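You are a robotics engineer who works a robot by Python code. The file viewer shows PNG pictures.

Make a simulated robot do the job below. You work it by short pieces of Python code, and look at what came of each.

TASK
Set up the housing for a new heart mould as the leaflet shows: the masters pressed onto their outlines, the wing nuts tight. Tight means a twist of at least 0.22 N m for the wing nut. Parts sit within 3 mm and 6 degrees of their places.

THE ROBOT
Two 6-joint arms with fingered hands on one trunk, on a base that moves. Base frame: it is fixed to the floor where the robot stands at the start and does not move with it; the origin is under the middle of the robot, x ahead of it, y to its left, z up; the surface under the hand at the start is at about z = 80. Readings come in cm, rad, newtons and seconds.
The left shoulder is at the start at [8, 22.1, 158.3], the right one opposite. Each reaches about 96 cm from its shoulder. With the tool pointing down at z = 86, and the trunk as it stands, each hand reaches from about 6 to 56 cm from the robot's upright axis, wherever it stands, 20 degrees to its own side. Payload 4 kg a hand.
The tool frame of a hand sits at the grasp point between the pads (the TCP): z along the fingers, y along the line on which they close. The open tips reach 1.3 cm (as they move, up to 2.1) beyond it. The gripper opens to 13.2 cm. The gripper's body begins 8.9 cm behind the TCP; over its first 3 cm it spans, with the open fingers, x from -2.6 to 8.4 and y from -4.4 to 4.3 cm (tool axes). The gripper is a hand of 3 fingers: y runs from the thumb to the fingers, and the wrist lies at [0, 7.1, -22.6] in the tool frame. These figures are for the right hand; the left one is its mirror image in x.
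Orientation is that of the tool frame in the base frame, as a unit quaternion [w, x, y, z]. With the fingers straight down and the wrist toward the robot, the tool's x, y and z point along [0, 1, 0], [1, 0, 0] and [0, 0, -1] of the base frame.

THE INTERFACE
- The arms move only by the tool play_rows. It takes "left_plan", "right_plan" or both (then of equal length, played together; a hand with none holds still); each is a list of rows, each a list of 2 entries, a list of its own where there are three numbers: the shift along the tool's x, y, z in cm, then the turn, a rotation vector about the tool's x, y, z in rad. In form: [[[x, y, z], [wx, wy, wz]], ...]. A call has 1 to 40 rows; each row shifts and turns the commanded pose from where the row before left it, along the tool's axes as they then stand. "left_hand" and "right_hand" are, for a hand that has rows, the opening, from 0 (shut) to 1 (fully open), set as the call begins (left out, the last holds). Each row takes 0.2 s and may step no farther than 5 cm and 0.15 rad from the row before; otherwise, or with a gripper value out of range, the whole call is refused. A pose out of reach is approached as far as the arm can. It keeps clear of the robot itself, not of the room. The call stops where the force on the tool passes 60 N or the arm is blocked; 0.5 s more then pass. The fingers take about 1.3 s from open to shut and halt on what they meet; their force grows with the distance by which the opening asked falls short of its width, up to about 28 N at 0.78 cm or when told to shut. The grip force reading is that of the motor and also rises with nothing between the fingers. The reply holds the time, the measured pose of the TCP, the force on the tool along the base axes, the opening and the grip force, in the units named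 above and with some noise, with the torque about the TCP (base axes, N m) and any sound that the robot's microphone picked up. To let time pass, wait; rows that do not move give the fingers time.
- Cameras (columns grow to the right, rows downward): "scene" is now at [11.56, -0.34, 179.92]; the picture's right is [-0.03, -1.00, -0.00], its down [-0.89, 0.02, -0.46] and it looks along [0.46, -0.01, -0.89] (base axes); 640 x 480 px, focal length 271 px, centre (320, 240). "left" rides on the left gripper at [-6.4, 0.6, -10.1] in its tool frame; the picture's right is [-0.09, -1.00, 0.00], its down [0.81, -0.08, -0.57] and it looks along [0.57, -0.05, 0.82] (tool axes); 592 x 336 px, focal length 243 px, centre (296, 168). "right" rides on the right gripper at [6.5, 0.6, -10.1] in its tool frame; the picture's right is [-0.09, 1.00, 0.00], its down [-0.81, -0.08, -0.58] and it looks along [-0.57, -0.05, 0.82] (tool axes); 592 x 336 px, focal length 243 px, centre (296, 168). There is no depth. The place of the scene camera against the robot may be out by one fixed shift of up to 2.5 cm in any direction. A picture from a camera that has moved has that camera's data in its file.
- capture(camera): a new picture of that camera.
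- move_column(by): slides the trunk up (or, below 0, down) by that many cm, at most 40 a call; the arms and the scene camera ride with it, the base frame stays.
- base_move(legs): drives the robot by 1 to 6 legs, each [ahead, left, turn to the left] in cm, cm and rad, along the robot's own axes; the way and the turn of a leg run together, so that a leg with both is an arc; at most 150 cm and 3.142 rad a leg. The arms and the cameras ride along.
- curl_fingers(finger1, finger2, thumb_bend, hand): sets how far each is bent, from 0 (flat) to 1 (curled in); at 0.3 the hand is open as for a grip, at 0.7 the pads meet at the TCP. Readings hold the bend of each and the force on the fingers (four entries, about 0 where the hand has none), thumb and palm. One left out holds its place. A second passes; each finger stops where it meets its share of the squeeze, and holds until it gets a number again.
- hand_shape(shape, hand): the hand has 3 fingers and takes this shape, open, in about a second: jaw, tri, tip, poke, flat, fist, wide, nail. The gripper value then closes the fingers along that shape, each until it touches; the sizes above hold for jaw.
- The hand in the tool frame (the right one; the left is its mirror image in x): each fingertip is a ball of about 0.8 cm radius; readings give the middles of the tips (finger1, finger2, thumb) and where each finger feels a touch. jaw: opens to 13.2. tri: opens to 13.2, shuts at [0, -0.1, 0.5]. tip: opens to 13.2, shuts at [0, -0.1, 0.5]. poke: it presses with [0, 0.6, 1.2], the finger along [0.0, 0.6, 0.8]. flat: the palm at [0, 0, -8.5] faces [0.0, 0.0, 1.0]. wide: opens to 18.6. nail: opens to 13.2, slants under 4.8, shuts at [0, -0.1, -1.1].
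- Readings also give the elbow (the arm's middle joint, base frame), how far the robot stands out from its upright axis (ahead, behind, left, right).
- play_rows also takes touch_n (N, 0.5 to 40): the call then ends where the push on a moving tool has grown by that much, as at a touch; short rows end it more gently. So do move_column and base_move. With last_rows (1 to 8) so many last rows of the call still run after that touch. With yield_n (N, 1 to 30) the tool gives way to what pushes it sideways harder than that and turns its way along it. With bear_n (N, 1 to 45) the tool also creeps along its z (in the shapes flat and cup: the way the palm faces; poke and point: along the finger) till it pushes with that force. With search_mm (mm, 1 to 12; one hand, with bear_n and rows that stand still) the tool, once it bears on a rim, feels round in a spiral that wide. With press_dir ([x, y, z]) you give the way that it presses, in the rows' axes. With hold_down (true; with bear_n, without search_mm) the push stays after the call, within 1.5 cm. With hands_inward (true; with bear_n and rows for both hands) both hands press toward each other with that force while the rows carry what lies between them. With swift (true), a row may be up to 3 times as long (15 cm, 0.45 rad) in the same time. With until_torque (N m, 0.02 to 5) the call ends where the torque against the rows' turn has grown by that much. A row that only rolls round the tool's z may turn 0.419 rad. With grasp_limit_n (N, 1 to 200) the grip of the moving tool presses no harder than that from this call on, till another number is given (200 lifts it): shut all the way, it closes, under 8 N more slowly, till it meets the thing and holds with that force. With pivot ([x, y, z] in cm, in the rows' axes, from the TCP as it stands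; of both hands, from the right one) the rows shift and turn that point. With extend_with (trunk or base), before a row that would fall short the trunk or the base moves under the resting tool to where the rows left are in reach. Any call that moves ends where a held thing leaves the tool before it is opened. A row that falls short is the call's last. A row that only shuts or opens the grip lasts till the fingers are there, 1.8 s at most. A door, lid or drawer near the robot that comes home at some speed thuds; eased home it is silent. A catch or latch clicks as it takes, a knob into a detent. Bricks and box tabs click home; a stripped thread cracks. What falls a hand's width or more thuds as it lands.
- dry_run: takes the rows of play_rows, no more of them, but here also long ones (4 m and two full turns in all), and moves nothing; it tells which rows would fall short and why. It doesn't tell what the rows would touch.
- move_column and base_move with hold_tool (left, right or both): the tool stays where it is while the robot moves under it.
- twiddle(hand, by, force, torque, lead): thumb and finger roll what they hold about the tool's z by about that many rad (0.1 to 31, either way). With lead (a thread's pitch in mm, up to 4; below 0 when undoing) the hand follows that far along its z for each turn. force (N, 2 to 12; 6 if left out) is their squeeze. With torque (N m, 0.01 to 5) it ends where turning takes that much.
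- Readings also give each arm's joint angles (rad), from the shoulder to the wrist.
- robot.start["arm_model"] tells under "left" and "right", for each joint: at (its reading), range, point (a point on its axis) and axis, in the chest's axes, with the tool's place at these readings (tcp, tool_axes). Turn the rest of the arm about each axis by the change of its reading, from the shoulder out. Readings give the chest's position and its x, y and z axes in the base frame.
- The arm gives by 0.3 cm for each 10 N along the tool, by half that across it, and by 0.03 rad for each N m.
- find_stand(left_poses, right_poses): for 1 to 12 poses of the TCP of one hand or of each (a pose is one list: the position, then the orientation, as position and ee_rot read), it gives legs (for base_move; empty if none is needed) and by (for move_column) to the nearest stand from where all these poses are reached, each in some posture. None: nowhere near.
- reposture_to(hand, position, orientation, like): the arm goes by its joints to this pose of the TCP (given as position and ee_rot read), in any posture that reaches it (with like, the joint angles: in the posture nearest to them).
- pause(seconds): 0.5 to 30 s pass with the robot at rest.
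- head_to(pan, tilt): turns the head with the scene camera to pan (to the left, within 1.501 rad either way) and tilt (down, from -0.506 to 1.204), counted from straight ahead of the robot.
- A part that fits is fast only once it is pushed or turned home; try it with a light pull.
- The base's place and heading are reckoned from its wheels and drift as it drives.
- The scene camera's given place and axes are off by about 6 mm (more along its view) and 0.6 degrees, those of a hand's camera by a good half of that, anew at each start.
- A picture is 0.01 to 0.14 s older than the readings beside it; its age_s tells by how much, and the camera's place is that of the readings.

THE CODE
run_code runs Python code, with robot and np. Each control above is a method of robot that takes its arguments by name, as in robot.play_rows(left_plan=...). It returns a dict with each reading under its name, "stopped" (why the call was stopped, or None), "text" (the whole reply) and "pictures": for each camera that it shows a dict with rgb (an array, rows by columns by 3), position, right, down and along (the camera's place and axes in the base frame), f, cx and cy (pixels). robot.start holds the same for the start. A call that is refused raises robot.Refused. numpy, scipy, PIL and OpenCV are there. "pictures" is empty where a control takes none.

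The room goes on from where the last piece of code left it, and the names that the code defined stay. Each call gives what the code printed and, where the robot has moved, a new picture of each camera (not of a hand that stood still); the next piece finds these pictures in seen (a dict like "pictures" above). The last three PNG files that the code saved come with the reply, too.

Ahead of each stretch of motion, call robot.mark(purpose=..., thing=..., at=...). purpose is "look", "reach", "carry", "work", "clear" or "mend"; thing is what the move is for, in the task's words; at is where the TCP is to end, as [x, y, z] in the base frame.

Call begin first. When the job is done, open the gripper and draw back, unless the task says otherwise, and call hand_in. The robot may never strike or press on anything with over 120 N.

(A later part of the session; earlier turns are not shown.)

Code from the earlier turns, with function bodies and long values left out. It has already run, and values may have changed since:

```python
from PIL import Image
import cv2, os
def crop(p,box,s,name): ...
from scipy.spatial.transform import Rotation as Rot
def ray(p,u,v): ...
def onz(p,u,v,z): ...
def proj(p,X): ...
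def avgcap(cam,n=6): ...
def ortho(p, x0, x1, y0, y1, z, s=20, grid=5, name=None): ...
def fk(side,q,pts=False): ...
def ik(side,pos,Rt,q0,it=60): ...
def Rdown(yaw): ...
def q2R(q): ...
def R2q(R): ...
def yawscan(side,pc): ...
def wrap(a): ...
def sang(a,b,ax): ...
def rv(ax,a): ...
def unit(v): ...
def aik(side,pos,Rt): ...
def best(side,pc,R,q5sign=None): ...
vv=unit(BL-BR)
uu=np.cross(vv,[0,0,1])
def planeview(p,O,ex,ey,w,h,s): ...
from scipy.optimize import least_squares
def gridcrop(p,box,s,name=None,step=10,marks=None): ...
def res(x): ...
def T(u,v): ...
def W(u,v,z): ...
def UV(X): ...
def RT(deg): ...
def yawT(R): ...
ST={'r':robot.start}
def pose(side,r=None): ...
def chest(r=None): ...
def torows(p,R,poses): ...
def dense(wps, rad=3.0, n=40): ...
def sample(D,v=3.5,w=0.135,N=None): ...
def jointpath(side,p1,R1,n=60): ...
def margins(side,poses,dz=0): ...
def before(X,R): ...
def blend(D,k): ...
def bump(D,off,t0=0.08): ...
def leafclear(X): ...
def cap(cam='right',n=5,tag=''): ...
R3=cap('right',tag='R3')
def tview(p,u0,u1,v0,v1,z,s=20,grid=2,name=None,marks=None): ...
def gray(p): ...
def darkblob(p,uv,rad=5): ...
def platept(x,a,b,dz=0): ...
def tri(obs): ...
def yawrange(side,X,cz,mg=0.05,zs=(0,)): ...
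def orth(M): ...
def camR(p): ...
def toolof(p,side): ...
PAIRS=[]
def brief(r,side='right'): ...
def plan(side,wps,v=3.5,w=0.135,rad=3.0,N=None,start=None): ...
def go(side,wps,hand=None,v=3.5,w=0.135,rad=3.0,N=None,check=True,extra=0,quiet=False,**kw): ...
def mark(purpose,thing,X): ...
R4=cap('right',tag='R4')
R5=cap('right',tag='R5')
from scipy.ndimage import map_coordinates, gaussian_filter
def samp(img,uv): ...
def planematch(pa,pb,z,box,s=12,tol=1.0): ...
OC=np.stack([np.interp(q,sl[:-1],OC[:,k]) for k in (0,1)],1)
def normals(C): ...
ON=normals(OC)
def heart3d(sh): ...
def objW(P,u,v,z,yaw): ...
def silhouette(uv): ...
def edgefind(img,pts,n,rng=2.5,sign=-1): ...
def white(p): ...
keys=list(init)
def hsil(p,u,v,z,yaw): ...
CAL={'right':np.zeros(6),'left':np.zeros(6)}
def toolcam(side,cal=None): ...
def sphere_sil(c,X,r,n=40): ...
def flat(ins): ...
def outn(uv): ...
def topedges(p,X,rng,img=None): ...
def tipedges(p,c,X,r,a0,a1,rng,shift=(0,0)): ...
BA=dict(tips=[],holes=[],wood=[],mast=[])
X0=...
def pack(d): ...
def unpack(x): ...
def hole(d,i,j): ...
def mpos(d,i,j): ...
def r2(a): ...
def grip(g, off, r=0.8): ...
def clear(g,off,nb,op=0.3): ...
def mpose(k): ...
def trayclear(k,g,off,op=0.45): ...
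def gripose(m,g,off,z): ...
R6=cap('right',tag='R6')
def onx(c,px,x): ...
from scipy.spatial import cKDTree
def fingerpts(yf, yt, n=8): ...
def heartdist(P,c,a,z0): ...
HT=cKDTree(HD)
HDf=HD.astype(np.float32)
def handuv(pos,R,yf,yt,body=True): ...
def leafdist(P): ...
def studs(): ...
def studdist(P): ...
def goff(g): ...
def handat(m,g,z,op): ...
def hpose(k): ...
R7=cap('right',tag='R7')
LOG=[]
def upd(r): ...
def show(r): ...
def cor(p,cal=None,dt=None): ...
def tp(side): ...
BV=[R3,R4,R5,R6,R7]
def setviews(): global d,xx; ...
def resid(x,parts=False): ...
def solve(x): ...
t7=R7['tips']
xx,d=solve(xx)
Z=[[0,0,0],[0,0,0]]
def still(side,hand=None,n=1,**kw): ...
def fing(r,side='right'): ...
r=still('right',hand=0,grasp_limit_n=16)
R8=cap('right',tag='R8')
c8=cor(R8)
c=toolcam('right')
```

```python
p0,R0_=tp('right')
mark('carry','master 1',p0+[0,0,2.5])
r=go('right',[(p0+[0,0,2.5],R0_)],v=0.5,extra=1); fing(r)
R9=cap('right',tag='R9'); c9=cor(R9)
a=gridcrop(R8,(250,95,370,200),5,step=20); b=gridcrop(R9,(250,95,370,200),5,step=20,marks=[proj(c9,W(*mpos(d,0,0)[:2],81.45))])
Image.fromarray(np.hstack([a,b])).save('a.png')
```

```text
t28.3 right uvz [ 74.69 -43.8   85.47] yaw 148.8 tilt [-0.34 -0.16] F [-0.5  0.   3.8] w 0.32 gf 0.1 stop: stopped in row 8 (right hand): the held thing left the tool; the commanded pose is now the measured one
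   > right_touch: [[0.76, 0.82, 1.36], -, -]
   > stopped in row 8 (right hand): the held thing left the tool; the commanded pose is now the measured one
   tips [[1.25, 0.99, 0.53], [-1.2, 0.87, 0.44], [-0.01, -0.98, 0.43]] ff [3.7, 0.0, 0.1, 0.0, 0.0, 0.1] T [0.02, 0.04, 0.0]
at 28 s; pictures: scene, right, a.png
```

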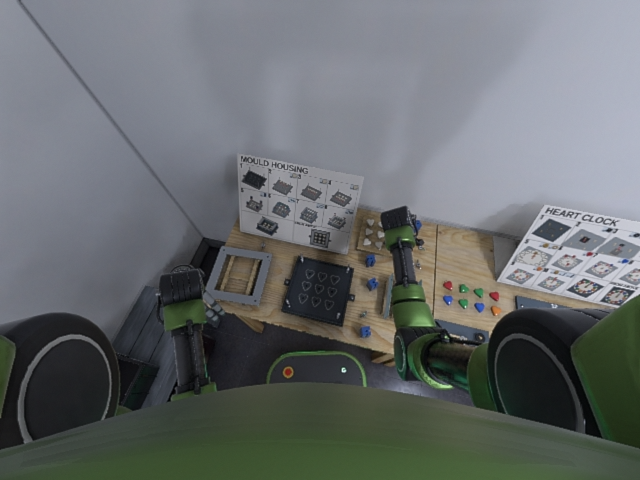

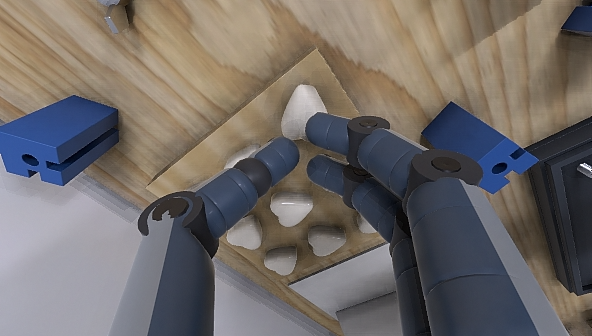

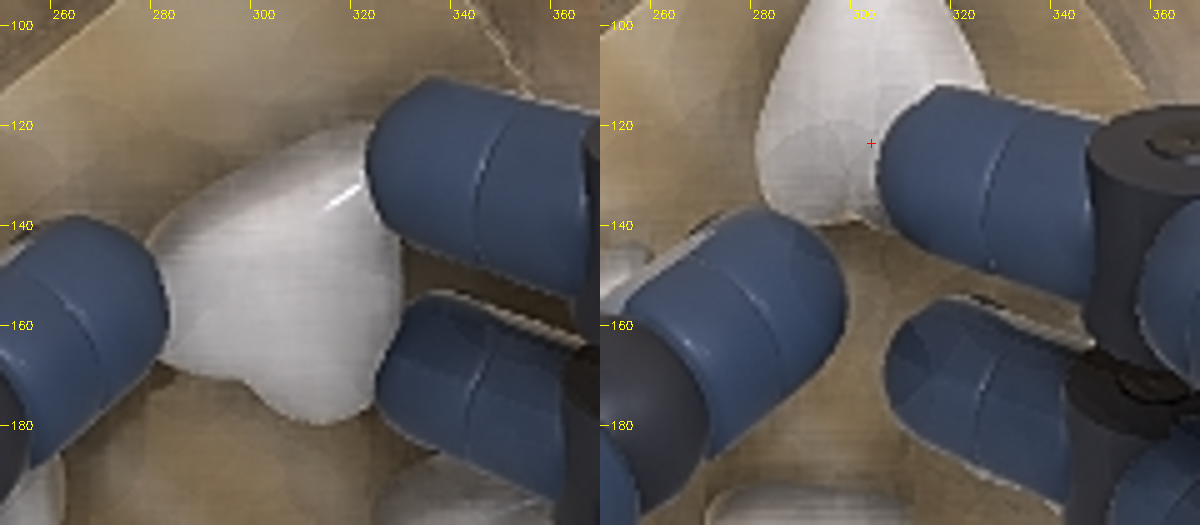

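```python
print(r['text'].split('\n')[-3:])
a=gridcrop(R9,(255,60,355,160),7,step=10,marks=[proj(c9,W(*mpos(d,0,0)[:2],81.45)),proj(c9,objW(flat(0.1),*mpos(d,0,0)[:2],81.45,mpose((0,0))[2]))])
S4=cap('scene',8); b=gridcrop(S4,(360,215,430,285),10)
Image.fromarray(np.hstack([a[:700],b[:700]])).save('a.png')
L5=cap('left')
```

```text
['chest axes: [[0.8561, 0.5168, -0.0009], [-0.5168, 0.8561, -0.0002], [0.0007, 0.0006, 1.0]]', 'head pan, tilt: [-0.026, 1.086]', 'stopped in row 8 (right hand): the held thing left the tool; the commanded pose is now the measured one']
at 28 s; pictures: a.png
```

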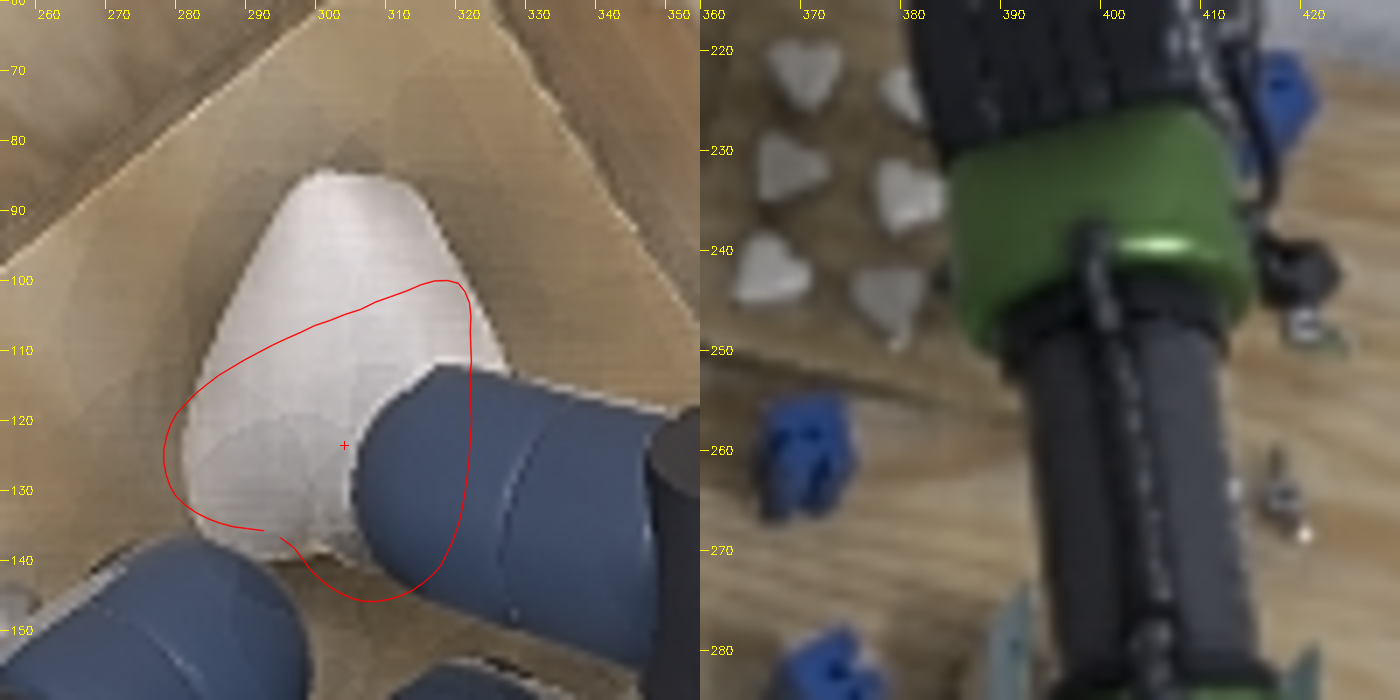

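```python
p0,R0_=tp('right')
mark('mend','master 1',p0+[0,0,3])
r=go('right',[(p0+[0,0,1.0],R0_)],v=1.0,quiet=True)
r=go('right',[(p0+[0,0,3.0],R0_)],v=1.0,hand=0.4); fing(r)
R10=cap('right',tag='R10'); c10=cor(R10)
gridcrop(R10,(255,45,355,145),8,'a.png',step=10,marks=[proj(c10,W(*mpos(d,0,0)[:2],81.45))]);
```

```text
t30.3 right uvz [ 74.77 -43.63  88.45] yaw 148.8 tilt [-0.48 -0.16] F [ 0.  -0.6  0.2] w 5.22 gf 0.1 stop: None
   tips [[1.21, 3.37, 0.55], [-1.17, 3.47, 0.5], [0.04, -3.5, 0.43]] ff [0.1, 0.0, 0.0, 0.1, 0.0, 0.0] T [0.01, -0.02, 0.0]
at 30 s; pictures: scene, right, a.png
```

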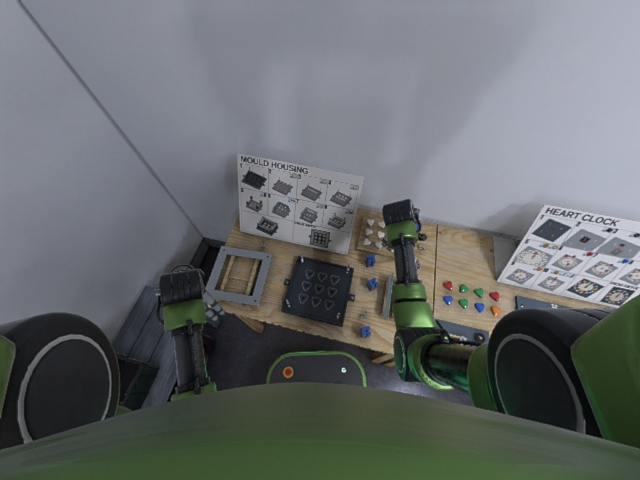

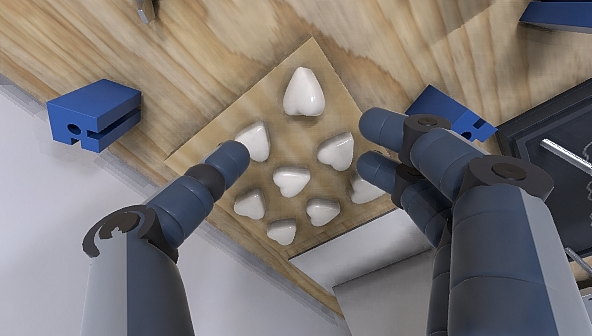

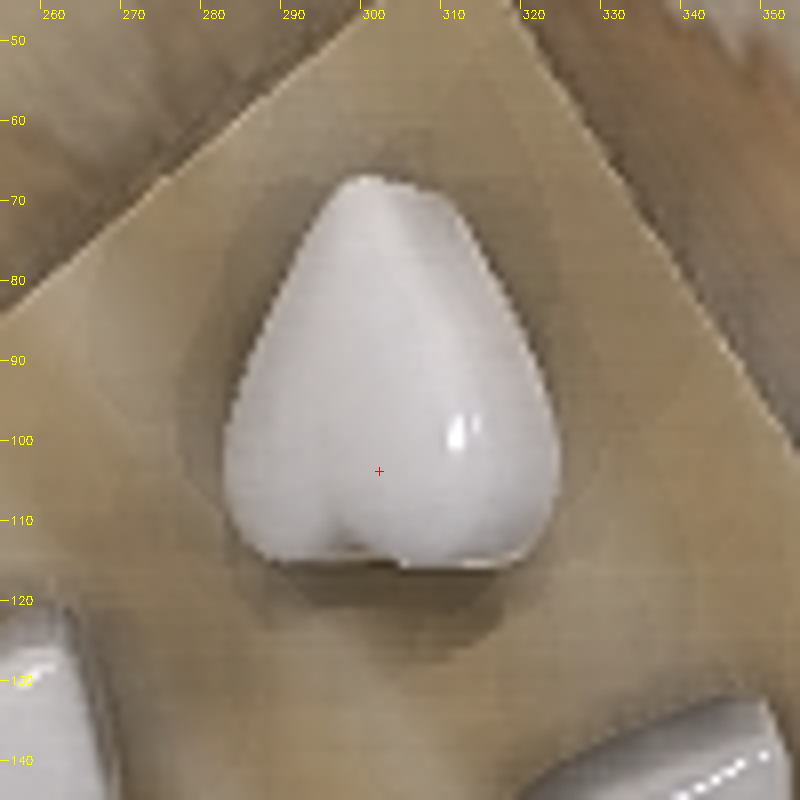

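```python
def heartm(sh):
    d0,H,rho,dr=sh; L=[]
    prof=[(0,0),((H-rho)/2,dr*(H-rho)/2),(H-rho,dr*(H-rho))]+[(H-rho+rho*np.sin(a),dr*(H-rho)+rho*(1-np.cos(a))) for a in np.radians([15,30,45,60,75,90])]
    base=OC-ON*d0
    for z,ins in prof: L.append(np.c_[base*(1-ins/1.3),np.full(len(base),z)])
    return np.array(L)
def sil_assoc(uv,S=8):
    # uv: layers x n x 2 -> silhouette vertices (flat index) and outward normals
    o=uv.reshape(-1,2).min(0)-3; sz=np.ceil((uv.reshape(-1,2).max(0)+3-o)*S).astype(int); im=np.zeros((sz[1],sz[0]),np.uint8)
    for L in uv: cv2.fillPoly(im,[np.round((L-o)*S).astype(np.int32)],1)
    for a,b in zip(uv[:-1],uv[1:]):
        for i in range(len(a)): cv2.fillConvexPoly(im,np.round((np.array([a[i-1],a[i],b[i],b[i-1]])-o)*S).astype(np.int32),1)
    c=max(cv2.findContours(im,cv2.RETR_EXTERNAL,cv2.CHAIN_APPROX_NONE)[0],key=len)[:,0].astype(float)
    c=np.stack([gaussian_filter(c[:,k],6,mode='wrap') for k in (0,1)],1)/S+o; n=outn(c)
    F=uv.reshape(-1,2); dd,j=cKDTree(c).query(F); k=np.where(dd<0.2)[0]
    _,u=np.unique(j[k]//8,return_index=True); k=k[u]
    return k,n[j[k]],c
def pose6(x): return W(*x[:3]),np.stack([uu,vv,[0,0,1]],1)@Rot.from_rotvec(x[3:6]).as_matrix()
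def bluemask(p):
    f=p['rgb'].astype(np.float32); return ((f[...,2]-f[...,0]>12)|(f.max(-1)<62)).astype(np.float32)
def fit6(views,x,sh,freeshape=False,rngs=(4,3,2,2,1.5),prior=None):
    x=np.array(x,float); sh=np.array(sh,float)
    for rng in rngs:
        obs=[]; t,R=pose6(x); M=heartm(sh)
        for p in views:
            uv=proj(p,t+M@R.T); k,n,_=sil_assoc(uv); pts=uv.reshape(-1,2)[k]
            tt_,gs=edgefind(white(p),pts,n,rng); bm=bluemask(p); ok=(samp(bm,pts+n*(tt_[:,None]+2))+samp(bm,pts-n*2)+samp(bm,pts))<.2
            obs.append((p,k,n,pts+n*tt_[:,None],np.clip(gs/15,0,1)*ok))
        def f(y):
            t,R=pose6(y); s=y[6:] if freeshape else sh; M=heartm(s).reshape(-1,3)
            r=[((proj(p,t+M[k]@R.T)-e)*n).sum(1)*w for p,k,n,e,w in obs]
            if freeshape: r.append((s-[.08,1.2,.3,.03])/[.03,.3,.15,.05]*.3)
            if prior: r.append(np.atleast_1d(prior(t,R,M)))
            return np.concatenate(r)
        o=least_squares(f,np.r_[x,sh] if freeshape else x,loss='soft_l1',f_scale=.3); x=o.x[:6]
        if freeshape: sh=o.x[6:]
    return x,sh,np.sqrt(np.mean(o.fun**2))
def sil6(p,x,sh): t,R=pose6(x); return sil_assoc(proj(p,t+heartm(sh)@R.T))[2]
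# place this view by the other masters
def refine_on_tray(p,ks):
    p['dt']=np.zeros(3)
    for rng in (3,2):
        c=cor(p); obs=[(objW(flat(d['tray'][5]),*mpos(d,*k),mpose(k)[2]),) for k in ks]; obs=[(X[0],)+topedges(c,X[0],rng) for X in obs]
        f=lambda t: np.concatenate([((proj(cor(p,dt=t),X)-e)*n).sum(1)*w*.5 for X,n,e,w in obs]+[t/0.06*.3])
        p['dt']=least_squares(f,p['dt'],loss='soft_l1',f_scale=.3).x
    return p['dt']
print(refine_on_tray(R10,[(0,1),(1,1),(2,1),(1,2),(2,2)])); c10=cor(R10)
# start: tip toward the camera side, tilted about the long axis
yaw0=np.radians(148.8+90+180-3); R_=Rot.from_rotvec([0,0,yaw0])*Rot.from_rotvec([np.radians(40),0,0])
x0=np.r_[UV(onz(c10,307,99,82.3)),R_.as_rotvec()]
restp=lambda t,R,M:((t+M@R.T)[:,2].min()-81.45)/0.05*.5
xm,shm,e=fit6([c10],x0,[.08,1.2,.3,.03],True,prior=restp); print(xm.round(3),shm.round(3),e)
t,R=pose6(xm); print('normal',UV(R[:,2]).round(3),np.degrees(np.arccos(R[2,2])),'lobes dir',UV(R[:,0]).round(3),'top z',(t+heartm(shm)@R.T)[...,2].max())
Mm=heartm(shm)
a=gridcrop(R10,(270,55,340,130),8,marks=[sil6(c10,xm,shm),proj(c10,t+Mm[4]@R.T),proj(c10,np.array([t,t-R[:,2]]))]); b=gridcrop(R9,(270,75,340,150),8,marks=[sil6(c9,xm,shm)])
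Image.fromarray(np.hstack([a,b])).save('a.png')
```

```text
[0.02240505 0.00872102 0.02592715]
[ 7.3896e+01 -4.4138e+01  8.2245e+01  8.5600e-01  2.5000e-02  9.9500e-01] [0.098 1.282 0.433 0.006] 0.21472068002999786
normal [ 0.386 -0.62   0.683] 46.9011638556892 lobes dir [0.572 0.742 0.35 ] top z 84.07618665150811
at 30 s; pictures: a.png
```

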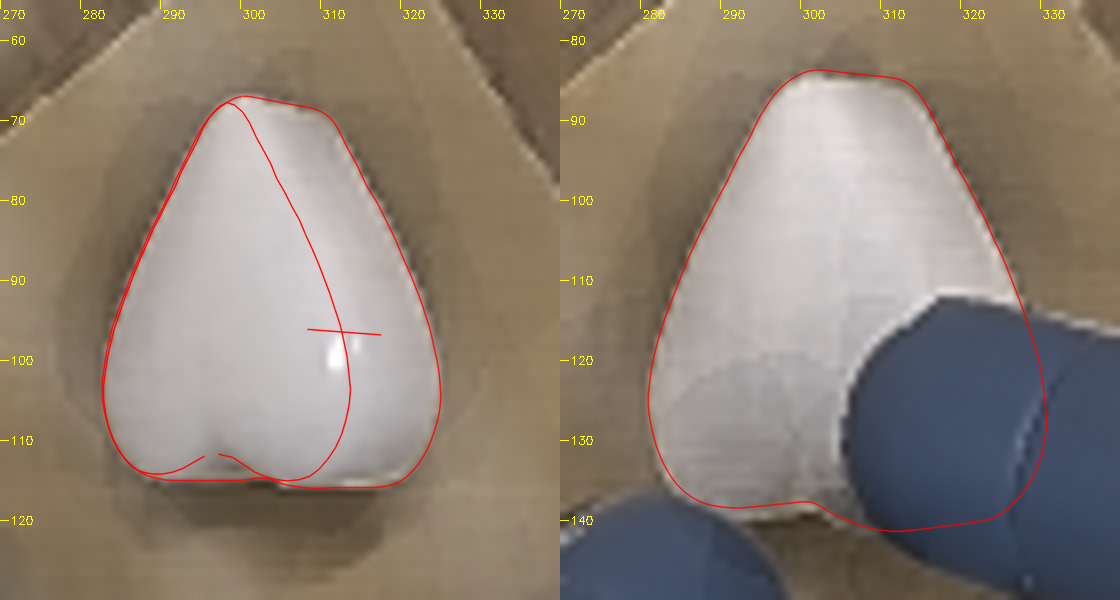

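```python
tF,RF=pose6(xm); FP=UV((tF+heartm(shm)@RF.T).reshape(-1,3)); FT=cKDTree(FP)
def fallendist(P): return (FT.query(P[:,:3])[0]-P[:,3]).min()
def heartdist(P,c,a,z0):
    Q=(P[:,:2]-c)@r2(a); dd=HT.query(Q)[0]; ins=np.array([cv2.pointPolygonTest(HDf,(float(x),float(y)),False)>0 for x,y in Q]); dd=np.where(ins,-dd,dd)
    return (np.hypot(np.maximum(dd+.42,0),np.maximum(P[:,2]-(z0+.83),0))-.42-P[:,3]).min()
def goff(g): return np.interp(g,[50,70,90,105,120,130,170,180,190,230,240],[0,0,0.1,0,0,-.15,-.15,0,.15,.15,0])
GS=list(range(50,170,5)); print('g     ',' '.join('%5d'%g for g in GS))
for k in [(1,0),(0,1),(1,1),(2,0)]:
    Hs=[handat(mpose(k),g,82.78,.35) for g in GS]; print('master',k)
    print('fallen',' '.join('%5.1f'%min(fallendist(P+[0,0,dz,0]) for dz in (0,.7,1.4,2)) for P in Hs))
    for j in keys:
        if j==k or j==(0,0): continue
        v=[heartdist(P[P[:,2]<85],mpose(j)[:2],mpose(j)[2],81.45) for P in Hs]
        if min(v)<0.25: print(j,' '.join('%5.1f'%a if a<.45 else '    .' for a in v))
for g in GS[:14]:
    o=grip(g,goff(g))[0]; print(g,[round(float(a[0]),2) for a in o],[round(float(a[1])) for a in o],end=' | ')
```

```text
g         50    55    60    65    70    75    80    85    90    95   100   105   110   115   120   125   130   135   140   145   150   155   160   165
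master (1, 0)
fallen   2.5   2.6   2.7   2.5   2.3   2.1   1.9   1.7   1.5   1.3   1.1   0.9   0.7   0.5   0.3   0.0  -0.2  -0.3  -0.3  -0.2  -0.0   0.2   0.4   0.2
(1, 1)  -0.2  -0.0   0.1  -0.1  -0.2  -0.4  -0.4  -0.5  -0.4  -0.3  -0.1   0.0   0.2   0.4     .     .     .     .     .     .     .     .     .     .
(2, 0)     .     .     .     .     .     .     .     .     .     .     .     .     .     .   0.4   0.2   0.0  -0.2  -0.4  -0.5  -0.5  -0.4  -0.2  -0.0
master (0, 1)
fallen   0.1   0.1   0.1   0.1   0.2   0.4   0.6   0.9   1.1   1.3   1.4   1.6   1.8   2.0   2.2   2.4   2.6   2.8   2.9   2.6   2.4   2.2   1.9   1.7
(0, 2)  -0.4  -0.3  -0.1   0.1   0.0  -0.2  -0.3  -0.4  -0.5  -0.5  -0.4  -0.3  -0.1   0.0   0.2     .     .     .     .     .     .     .     .     .
(1, 1)     .     .     .     .     .     .     .     .     .     .     .     .     .     .     .     .     .     .   0.3   0.1  -0.1  -0.2  -0.4  -0.4
master (1, 1)
fallen   2.0   1.9   1.9   2.0   2.1   2.2   2.3   2.4   2.6   2.8   3.0   3.2   3.5   3.8   4.0   4.2   4.4   4.7   4.7   4.5   4.2   4.0   3.8   3.6
(0, 1)     .     .     .     .     .     .     .     .     .     .     .     .     .     .     .     .     .     .   0.3   0.1   0.0  -0.1  -0.2  -0.3
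(1, 0)     .     .     .     .     .     .   0.3   0.1  -0.1  -0.2  -0.4  -0.4  -0.5  -0.4  -0.3  -0.2  -0.0   0.2   0.4     .     .     .     .     .
(1, 2)   0.1  -0.1  -0.3  -0.4  -0.5  -0.5  -0.4  -0.3  -0.2  -0.0   0.2  -0.0  -0.2  -0.3  -0.4  -0.4  -0.3  -0.2  -0.1   0.1   0.3     .     .     .
(2, 1)   0.0   0.2   0.3     .     .     .     .     .     .     .     .     .     .     .     .     .     .     .     .     .     .     .   0.4   0.2
master (2, 0)
fallen   6.6   6.8   7.0   6.8   6.6   6.4   6.2   6.0   5.8   5.6   5.3   5.0   4.7   4.5   4.2   4.0   3.8   3.7   3.6   3.6   3.6   3.7   3.9   3.9
(1, 0)     .     .     .     .     .     .     .     .     .     .     .     .   0.4   0.2   0.0  -0.2  -0.4  -0.5  -0.5  -0.5  -0.3  -0.1   0.1   0.2
(2, 1)  -0.1  -0.1  -0.0   0.1   0.1   0.0  -0.1  -0.1  -0.1  -0.1  -0.1   0.0   0.1   0.2   0.3     .     .     .     .     .     .     .     .     .
50 [1.82, 1.76, -1.92] [-52, 56, 5] | 55 [1.73, 1.87, -1.9] [-52, 51, 4] | 60 [1.65, 1.96, -1.9] [-50, 48, -3] | 65 [1.58, 2.03, -1.91] [-52, 42, -5] | 70 [1.53, 2.07, -1.93] [-48, 36, -10] | 75 [1.52, 2.07, -1.97] [-44, 33, -10] | 80 [1.52, 2.06, -2.02] [-40, 31, -14] | 85 [1.53, 2.04, -2.07] [-39, 30, -14] | 90 [1.55, 2.01, -2.13] [-30, 28, -13] | 95 [1.55, 2.0, -2.18] [-32, 24, -18] | 100 [1.56, 1.98, -2.23] [-25, 23, -16] | 105 [1.58, 1.95, -2.28] [-14, 20, -14] | 110 [1.65, 1.9, -2.32] [-15, 17, -9] | 115 [1.71, 1.84, -2.35] [-14, 14, -9] |
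at 30 s; pictures: none, as the robot has not moved
```

```python
TILT=Rot.from_rotvec([np.radians(-2.5),0,0]).as_matrix()
def gp(m,g,z):
    p,R=gripose(m,g,goff(g),z); return p,R@TILT
def locate(p,m,rngs=(3,2,1.5)):
    # pose of one tray master as this view has it (view left at its given pose)
    c=cor(p); m=np.array(m,float); bm=bluemask(p)
    for rng in rngs:
        X=objW(flat(d['tray'][5]),m[0],m[1],d['tray'][2],m[2]); n,e,w=topedges(c,X,rng); w=w*((samp(bm,e+n*2)+samp(bm,e-n*2))<.2)
        o=least_squares(lambda y:((proj(c,objW(flat(d['tray'][5]),y[0],y[1],d['tray'][2],y[2]))-e)*n).sum(1)*w,m,loss='soft_l1',f_scale=.3); m=o.x
    return m,np.sqrt((o.fun**2).sum()/(w**2).sum())
k=(1,0); g=117; P=gp(mpose(k),g,85.6)
mark('reach','master 1',P[0]-[0,0,2.8])
r=go('right',[(P[0]+[0,0,1.5],P[1]),P],hand=0.28,v=2.0,rad=1.5); fing(r)
Q=cap('right',tag='R11'); print(refine_on_tray(Q,[(1,0),(1,1),(1,2)]),locate(Q,mpose(k)),mpose(k)); cq=cor(Q); print(UV(cq['t']))
gridcrop(Q,(220,80,400,220),4,'a.png',step=20,marks=[proj(cq,objW(flat(d['tray'][5]),*mpos(d,*j),mpose(j)[2])) for j in keys[1:]]);
```

```text
t31.8 right uvz [ 79.44 -43.83  85.7 ] yaw 144.2 tilt [-1.63  1.37] F [-0.2  0.7 -0.9] w 3.82 gf 0.1 stop: None
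   tips [[1.24, 2.66, 0.47], [-1.14, 2.75, 0.49], [-0.02, -2.81, 0.38]] ff [0.0, 0.0, 0.1, 0.1, 0.0, 0.1] T [-0.01, 0.01, 0.01]
[ 0.11910473  0.05024868 -0.11948839] (array([ 79.19337472, -43.62657026,   0.46812145]), np.float64(0.4041739588560417)) [ 79.20265921 -43.61714761   0.47125047]
[ 79.57194972 -43.80742944  85.58220386]
at 32 s; pictures: scene, right, a.png
```

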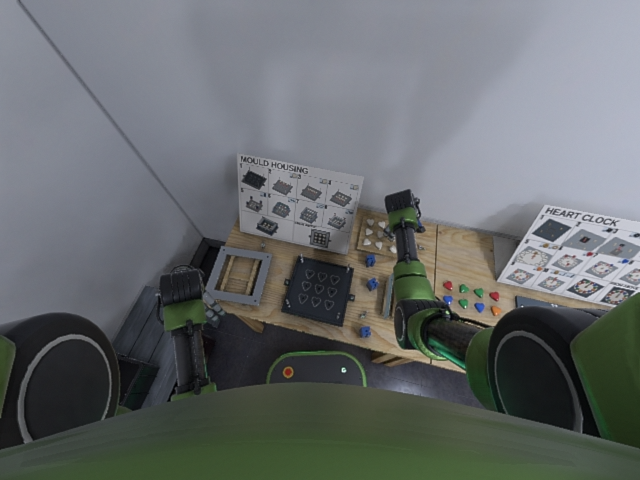

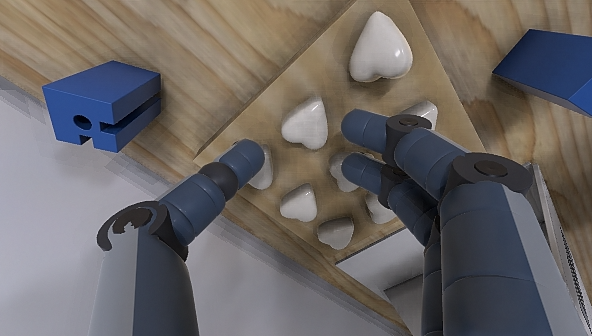

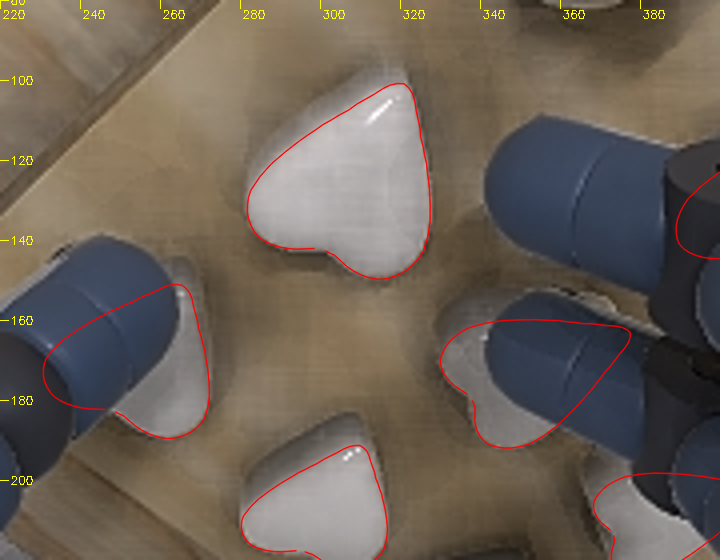

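```python
def vstart(Q): c=cor(Q); return c['t'],c['R']
def go(side,wps,hand=None,v=3.5,w=0.135,rad=3.0,N=None,check=True,extra=0,quiet=False,start=None,tail=None,**kw):
    s,ps,rows=plan(side,wps,v,w,rad,N,start)
    if tail is not None:   # (vector in base frame, step): short rows at the end
        n=int(np.ceil(np.linalg.norm(tail[0])/tail[1])); rows=rows+[[[float(x) for x in ps[-1][1].T@np.array(tail[0])/n],[0,0,0]]]*n
    rows=rows+[Z]*extra
    if check:
        t=robot.dry_run(**{side+'_plan':rows})['text']
        if 'every row is in reach' not in t: print(t); print(margins(side,ps)); raise Exception('not in reach')
    a={side+'_plan':rows}
    if hand is not None: a[side+'_hand']=float(hand)
    r=upd(robot.play_rows(**a,**kw))
    if not quiet: brief(r,side)
    return r
P=gp(mpose(k),g,82.75); print(UV(P[0]))
r=go('right',[(P[0]+[0,0,1.5],P[1]),(P[0]+[0,0,.5],P[1])],hand=0.25,v=0.5,rad=0,start=vstart(Q),tail=([0,0,-0.9],0.1),touch_n=3.0); fing(r)
Q=cap('right',tag='R12'); print(refine_on_tray(Q,[(1,0),(2,1)])); cq=cor(Q); print(UV(cq['t'])); c=toolcam('right')
gridcrop(Q,(220,90,400,220),5,'a.png',step=20,marks=[proj(cq,objW(flat(d['tray'][5]),*mpos(d,*j),mpose(j)[2])) for j in keys[1:]]);
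```

```text
[ 79.39977053 -43.76035388  82.75      ]
t34.6 right uvz [ 79.21 -43.76  83.15] yaw 143.6 tilt [-2.24  1.22] F [-0.5 -0.1  0.1] w 3.2 gf 0.1 stop: stopped in row 12 (right hand): the force on the tool changed by as much as was asked; the commanded pose now lies on the row's line, as far along as the tool got
   > right_touch: [-, -, [-0.27, -2.82, 1.49]]
   > stopped in row 12 (right hand): the force on the tool changed by as much as was asked; the commanded pose now lies on the row's line, as far along as the tool got
   tips [[1.21, 2.48, 0.54], [-1.24, 2.58, 0.59], [-0.03, -2.45, 0.38]] ff [0.0, 0.1, 0.0, 0.1, 0.5, 0.1] T [-0.01, 0.02, 0.0]
[ 0.11206879  0.04996496 -0.07457137]
[ 79.32699708 -43.73861856  83.07834671]
at 35 s; pictures: scene, right, a.png
```

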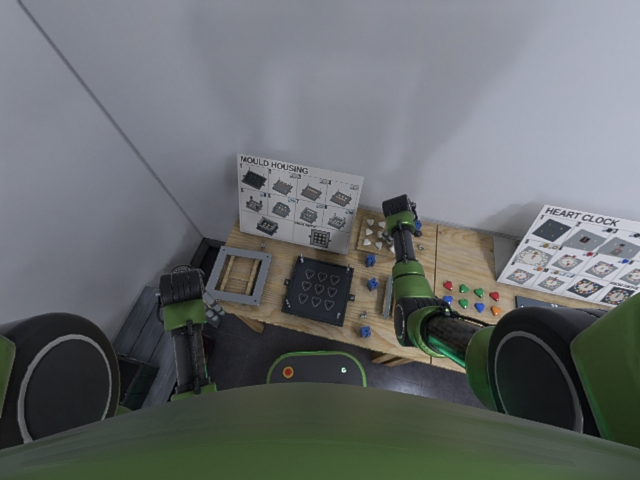

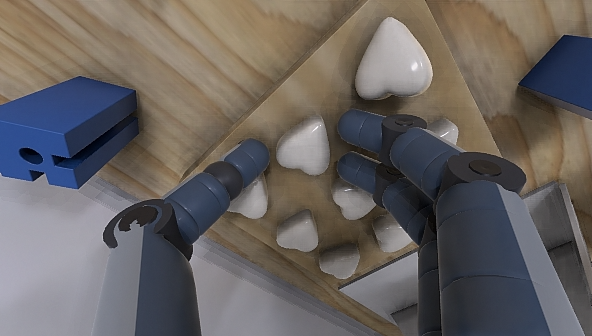

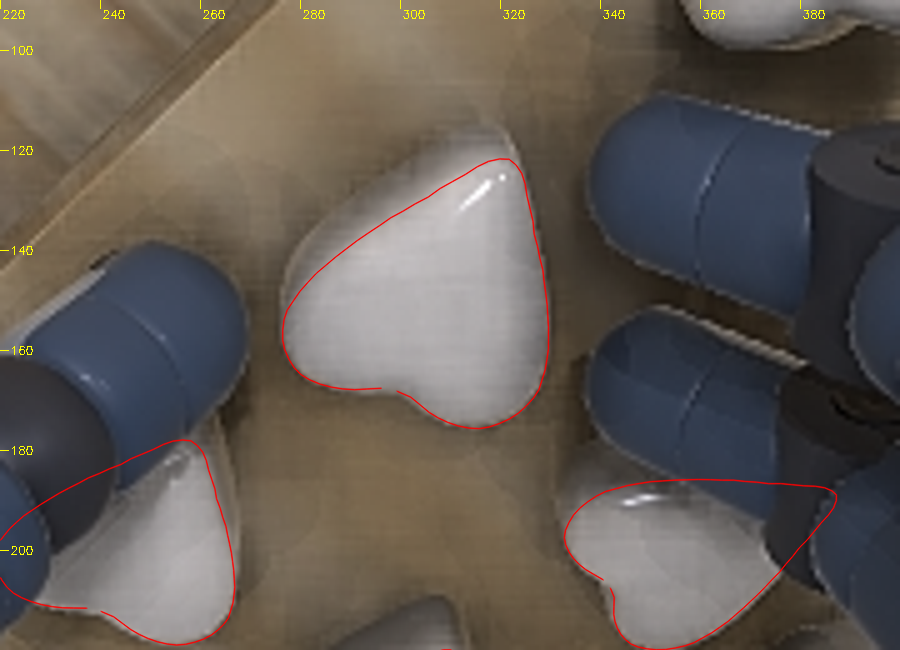

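```python
r=still('right',hand=0,n=3,grasp_limit_n=6,bear_n=3); fing(r)
Qa=cap('right',tag='R13')
p0,R0_=tp('right'); mark('carry','master 1',p0+[0,0,.6])
r=go('right',[(p0+[0,0,.6],R0_)],v=0.3,extra=4); fing(r)
Qb=cap('right',tag='R14')
a=gridcrop(Qa,(250,95,370,200),5,step=20); b=gridcrop(Qb,(250,95,370,200),5,step=20)
Image.fromarray(np.hstack([a,b])).save('a.png')
```

```text
t36.3 right uvz [ 79.22 -43.81  83.14] yaw 143.7 tilt [-2.1   1.31] F [-0.3  0.1  4.1] w 2.07 gf 5.9 stop: None
   > left_mean force: [-0.14, -0.05, 0.1]
   > right_mean force: [0.31, -0.06, 2.46]
   > right_touch: [[1.16, 1.1, 0.73], [-1.01, 1.2, 0.66], [-0.14, -1.43, 0.68]]
   tips [[1.2, 1.76, 0.47], [-1.26, 1.81, 0.57], [-0.02, -2.02, 0.39]] ff [2.6, 4.1, 0.0, 0.0, 7.7, 0.0] T [-0.01, -0.01, 0.02]
t37.8 right uvz [ 79.33 -43.82  83.59] yaw 143.7 tilt [-2.2   1.41] F [ 0.1 -0.4  0. ] w 2.06 gf 5.9 stop: None
   > left_mean force: [-0.29, 0.0, 0.03]
   > right_mean force: [-0.2, 0.15, 0.01]
   > right_touch: [[1.03, 1.2, 0.68], [-1.05, 1.19, 0.78], [-0.11, -1.3, 0.61]]
   tips [[1.23, 1.82, 0.55], [-1.17, 1.78, 0.59], [0.07, -1.83, 0.42]] ff [2.2, 3.1, 0.0, 0.0, 5.4, 0.1] T [0.03, -0.02, -0.02]
at 38 s; pictures: scene, right, a.png
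```

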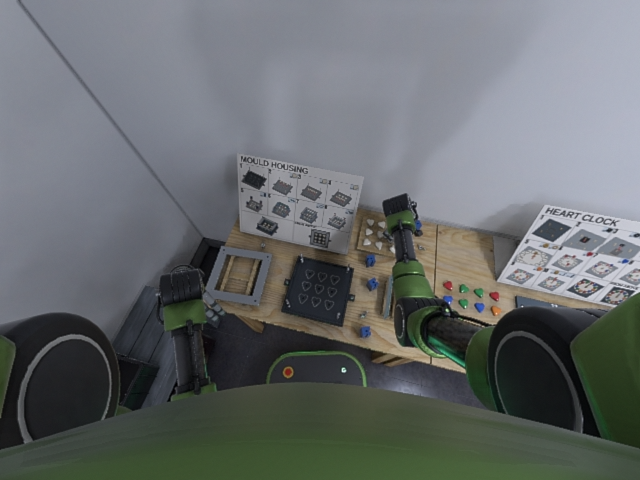

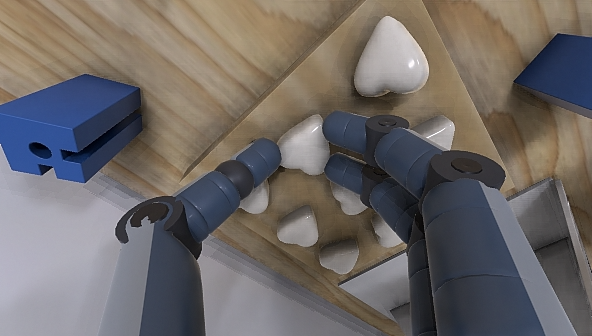

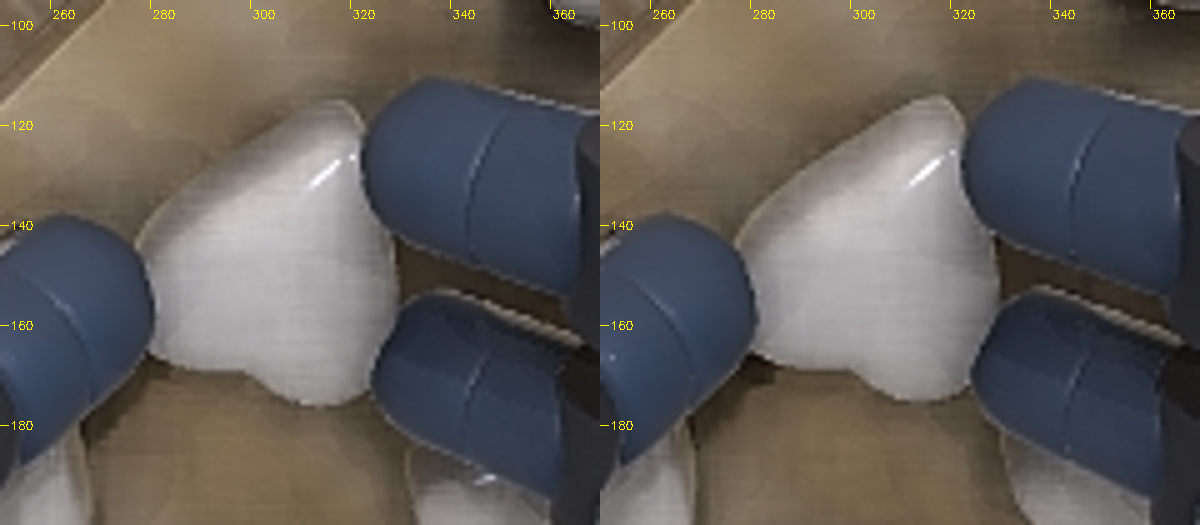

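```python
r=upd(robot.pause(seconds=2.0)); brief(r); fing(r)
Qc=cap('right',tag='R15')
def shift(a,b,box):
    A=gray(a)[box[1]:box[3],box[0]:box[2]]; B=gray(b)[box[1]:box[3],box[0]:box[2]]
    M=np.eye(2,3,dtype=np.float32); cv2.findTransformECC(A,B,M,cv2.MOTION_TRANSLATION,(3,100,1e-6),None,1); return M[:,2].round(2)
for box in [(302,166,322,182),(284,162,300,174),(306,122,322,138)]: print(shift(Qa,Qb,box),shift(Qb,Qc,box))
a=gridcrop(Qb,(250,95,370,200),5,step=20); b=gridcrop(Qc,(250,95,370,200),5,step=20)
Image.fromarray(np.hstack([a,b])).save('a.png')
```

```text
t39.8 right uvz [ 79.34 -43.83  83.59] yaw 143.7 tilt [-2.2   1.41] F [ 0.8 -0.1 -0.8] w 2.06 gf 6.3 stop: None
   > left_mean force: [0.02, 0.0, 0.01]
   > right_mean force: [0.07, -0.01, -0.15]
   > right_touch: [[1.13, 1.12, 0.68], [-0.98, 1.19, 0.8], [-0.06, -1.26, 0.58]]
   tips [[1.23, 1.73, 0.53], [-1.17, 1.78, 0.59], [-0.03, -1.97, 0.39]] ff [2.4, 2.9, 0.1, 0.0, 5.7, 0.1] T [0.01, 0.02, -0.02]
[-0.11 -0.88] [-0.06 -0.04]
[-1.2 -0.4] [ 0.11 -0.  ]
[-0.01 -0.47] [-0.16  0.19]
at 40 s; pictures: scene, a.png
```

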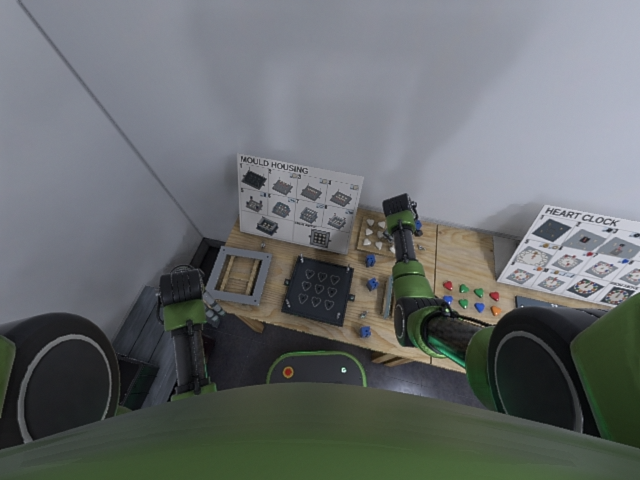

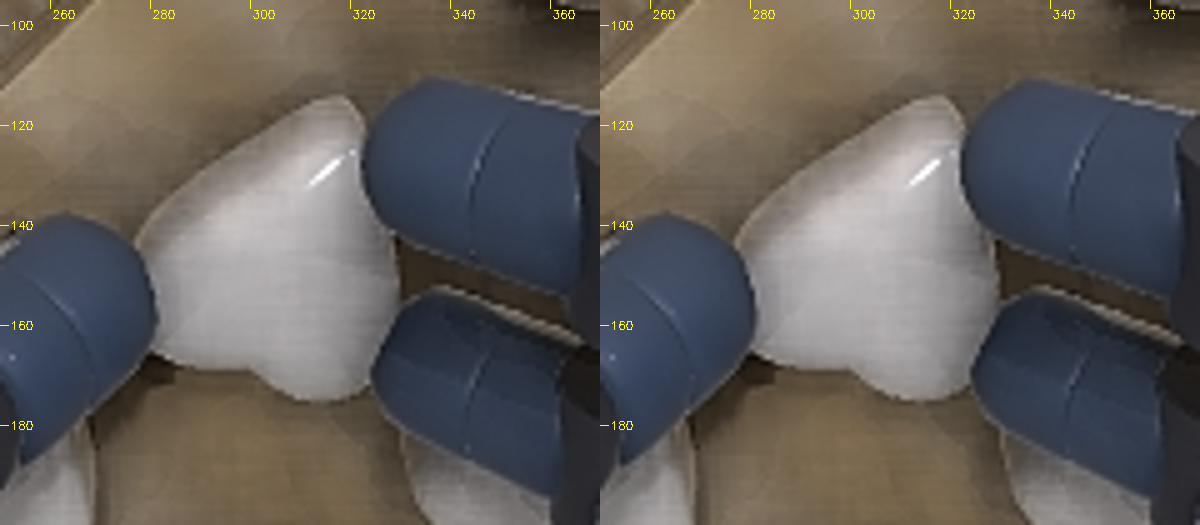

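```python
p0,R0_=tp('right'); mark('carry','master 1',p0+[0,0,2.5])
r=go('right',[(p0+[0,0,2.5],R0_)],v=0.8,extra=1); fing(r)
Qd=cap('right',tag='R16')
for box in [(302,166,322,182),(284,162,300,174),(306,122,322,138)]: print(shift(Qc,Qd,box))
a=gridcrop(Qc,(250,95,370,200),5,step=20); b=gridcrop(Qd,(250,95,370,200),5,step=20)
Image.fromarray(np.hstack([a,b])).save('a.png')
```

```text
t41.5 right uvz [ 79.32 -43.81  85.88] yaw 143.6 tilt [-2.19  1.35] F [ 0.2  0.  -0.6] w 0.84 gf 0.1 stop: stopped in row 6 (right hand): the held thing left the tool; the commanded pose is now the measured one
   > stopped in row 6 (right hand): the held thing left the tool; the commanded pose is now the measured one
   tips [[1.21, 1.28, 0.54], [-1.23, 1.0, 0.54], [-0.04, -1.28, 0.36]] ff [0.0, 0.1, 0.0, 0.1, 0.0, 0.1] T [-0.01, 0.01, 0.0]
Traceback (most recent call last):
  File "code46", line 5, in <module>
    for box in [(302,166,322,182),(284,162,300,174),(306,122,322,138)]: print(shift(Qc,Qd,box))
                                                                              ~~~~~^^^^^^^^^^^
  File "code45", line 6, in shift
    M=np.eye(2,3,dtype=np.float32); cv2.findTransformECC(A,B,M,cv2.MOTION_TRANSLATION,(3,100,1e-6),None,1); return M[:,2].round(2)
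                                    ~~~~~~~~~~~~~~~~~~~~^^^^^^^^^^^^^^^^^^^^^^^^^^^^^^^^^^^^^^^^^^^^^^^^^^
cv2.error: OpenCV(4.12.0) /io/opencv/modules/video/src/ecc.cpp:589: error: (-7:Iterations do not converge) The algorithm stopped before its convergence. The correlation is going to be minimized. Images may be uncorrelated or non-overlapped in function 'findTransformECC'
at 42 s; pictures: scene, right
```

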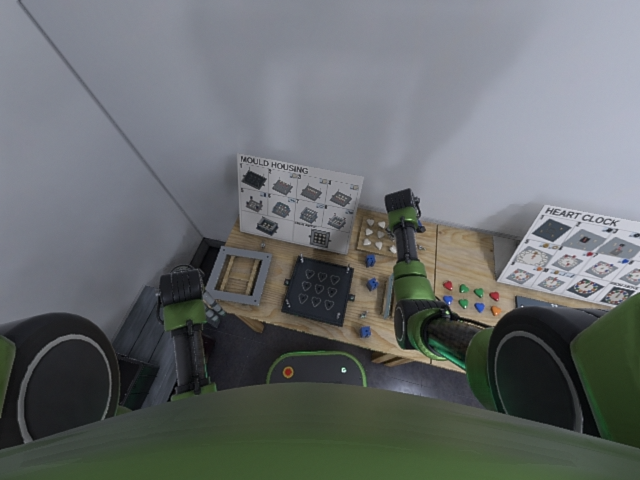

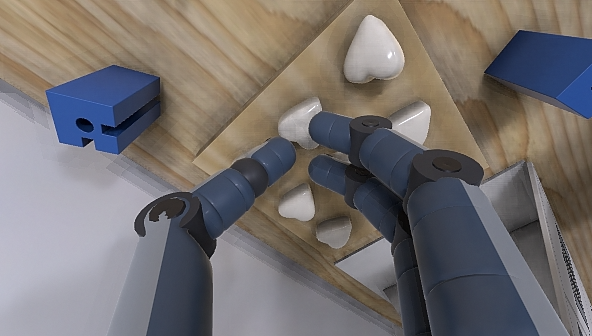

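```python
p0,R0_=tp('right'); mark('mend','master 1',p0+[0,0,2])
r=go('right',[(p0+[0,0,2.0],R0_)],v=1.5,quiet=True)
r=upd(robot.hand_shape(shape='nail',hand='right')); brief(r); fing(r); print(r['right_bend'])
r=still('right',hand=0.27); fing(r); print(r['right_bend'])
Q=cap('right',tag='R17'); print(refine_on_tray(Q,[(0,1),(1,1),(2,1),(2,0)])); cq=cor(Q); c=toolcam('right')
print(locate(Q,mpose((1,0))),mpose((1,0)))
gridcrop(Q,(170,30,470,260),4,'a.png',step=20,marks=[sphere_sil(c,np.array(t),.8) for t in r['right_fingertips']]+[proj(cq,objW(flat(d['tray'][5]),*mpos(d,*j),mpose(j)[2])) for j in keys[1:]]);
```

```text
t43.4 right uvz [ 79.3  -43.87  87.96] yaw 143.7 tilt [-2.12  1.4 ] F [-0.3  0.7 -1.3] w 13.07 gf 0.1 stop: None
   tips [[1.21, 6.57, 0.83], [-1.23, 6.83, 0.74], [-0.07, -7.19, 0.45]] ff [0.0, 0.0, 0.0, 0.0, 0.0, 0.0] T [0.0, 0.01, 0.0]
[0.34, 0.33, 0.3]
t46.1 right uvz [ 79.3  -43.87  87.96] yaw 143.7 tilt [-2.12  1.4 ] F [-0.9  0.2  0.7] w 3.49 gf 0.0 stop: None
   > left_mean force: [0.01, -0.2, 0.06]
   > right_mean force: [-0.04, 0.01, 0.03]
   tips [[1.24, 2.63, -1.07], [-1.19, 2.62, -1.14], [0.01, -2.61, -1.21]] ff [0.1, 0.0, 0.0, 0.1, 0.0, 0.0] T [0.01, 0.03, 0.0]
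[0.64, 0.64, 0.48]
[ 0.03298538  0.05156839 -0.04187851]
(array([ 79.16464747, -43.68058613,   0.36956812]), np.float64(0.29501788213692176)) [ 79.20265921 -43.61714761   0.47125047]
at 46 s; pictures: scene, right, a.png
```

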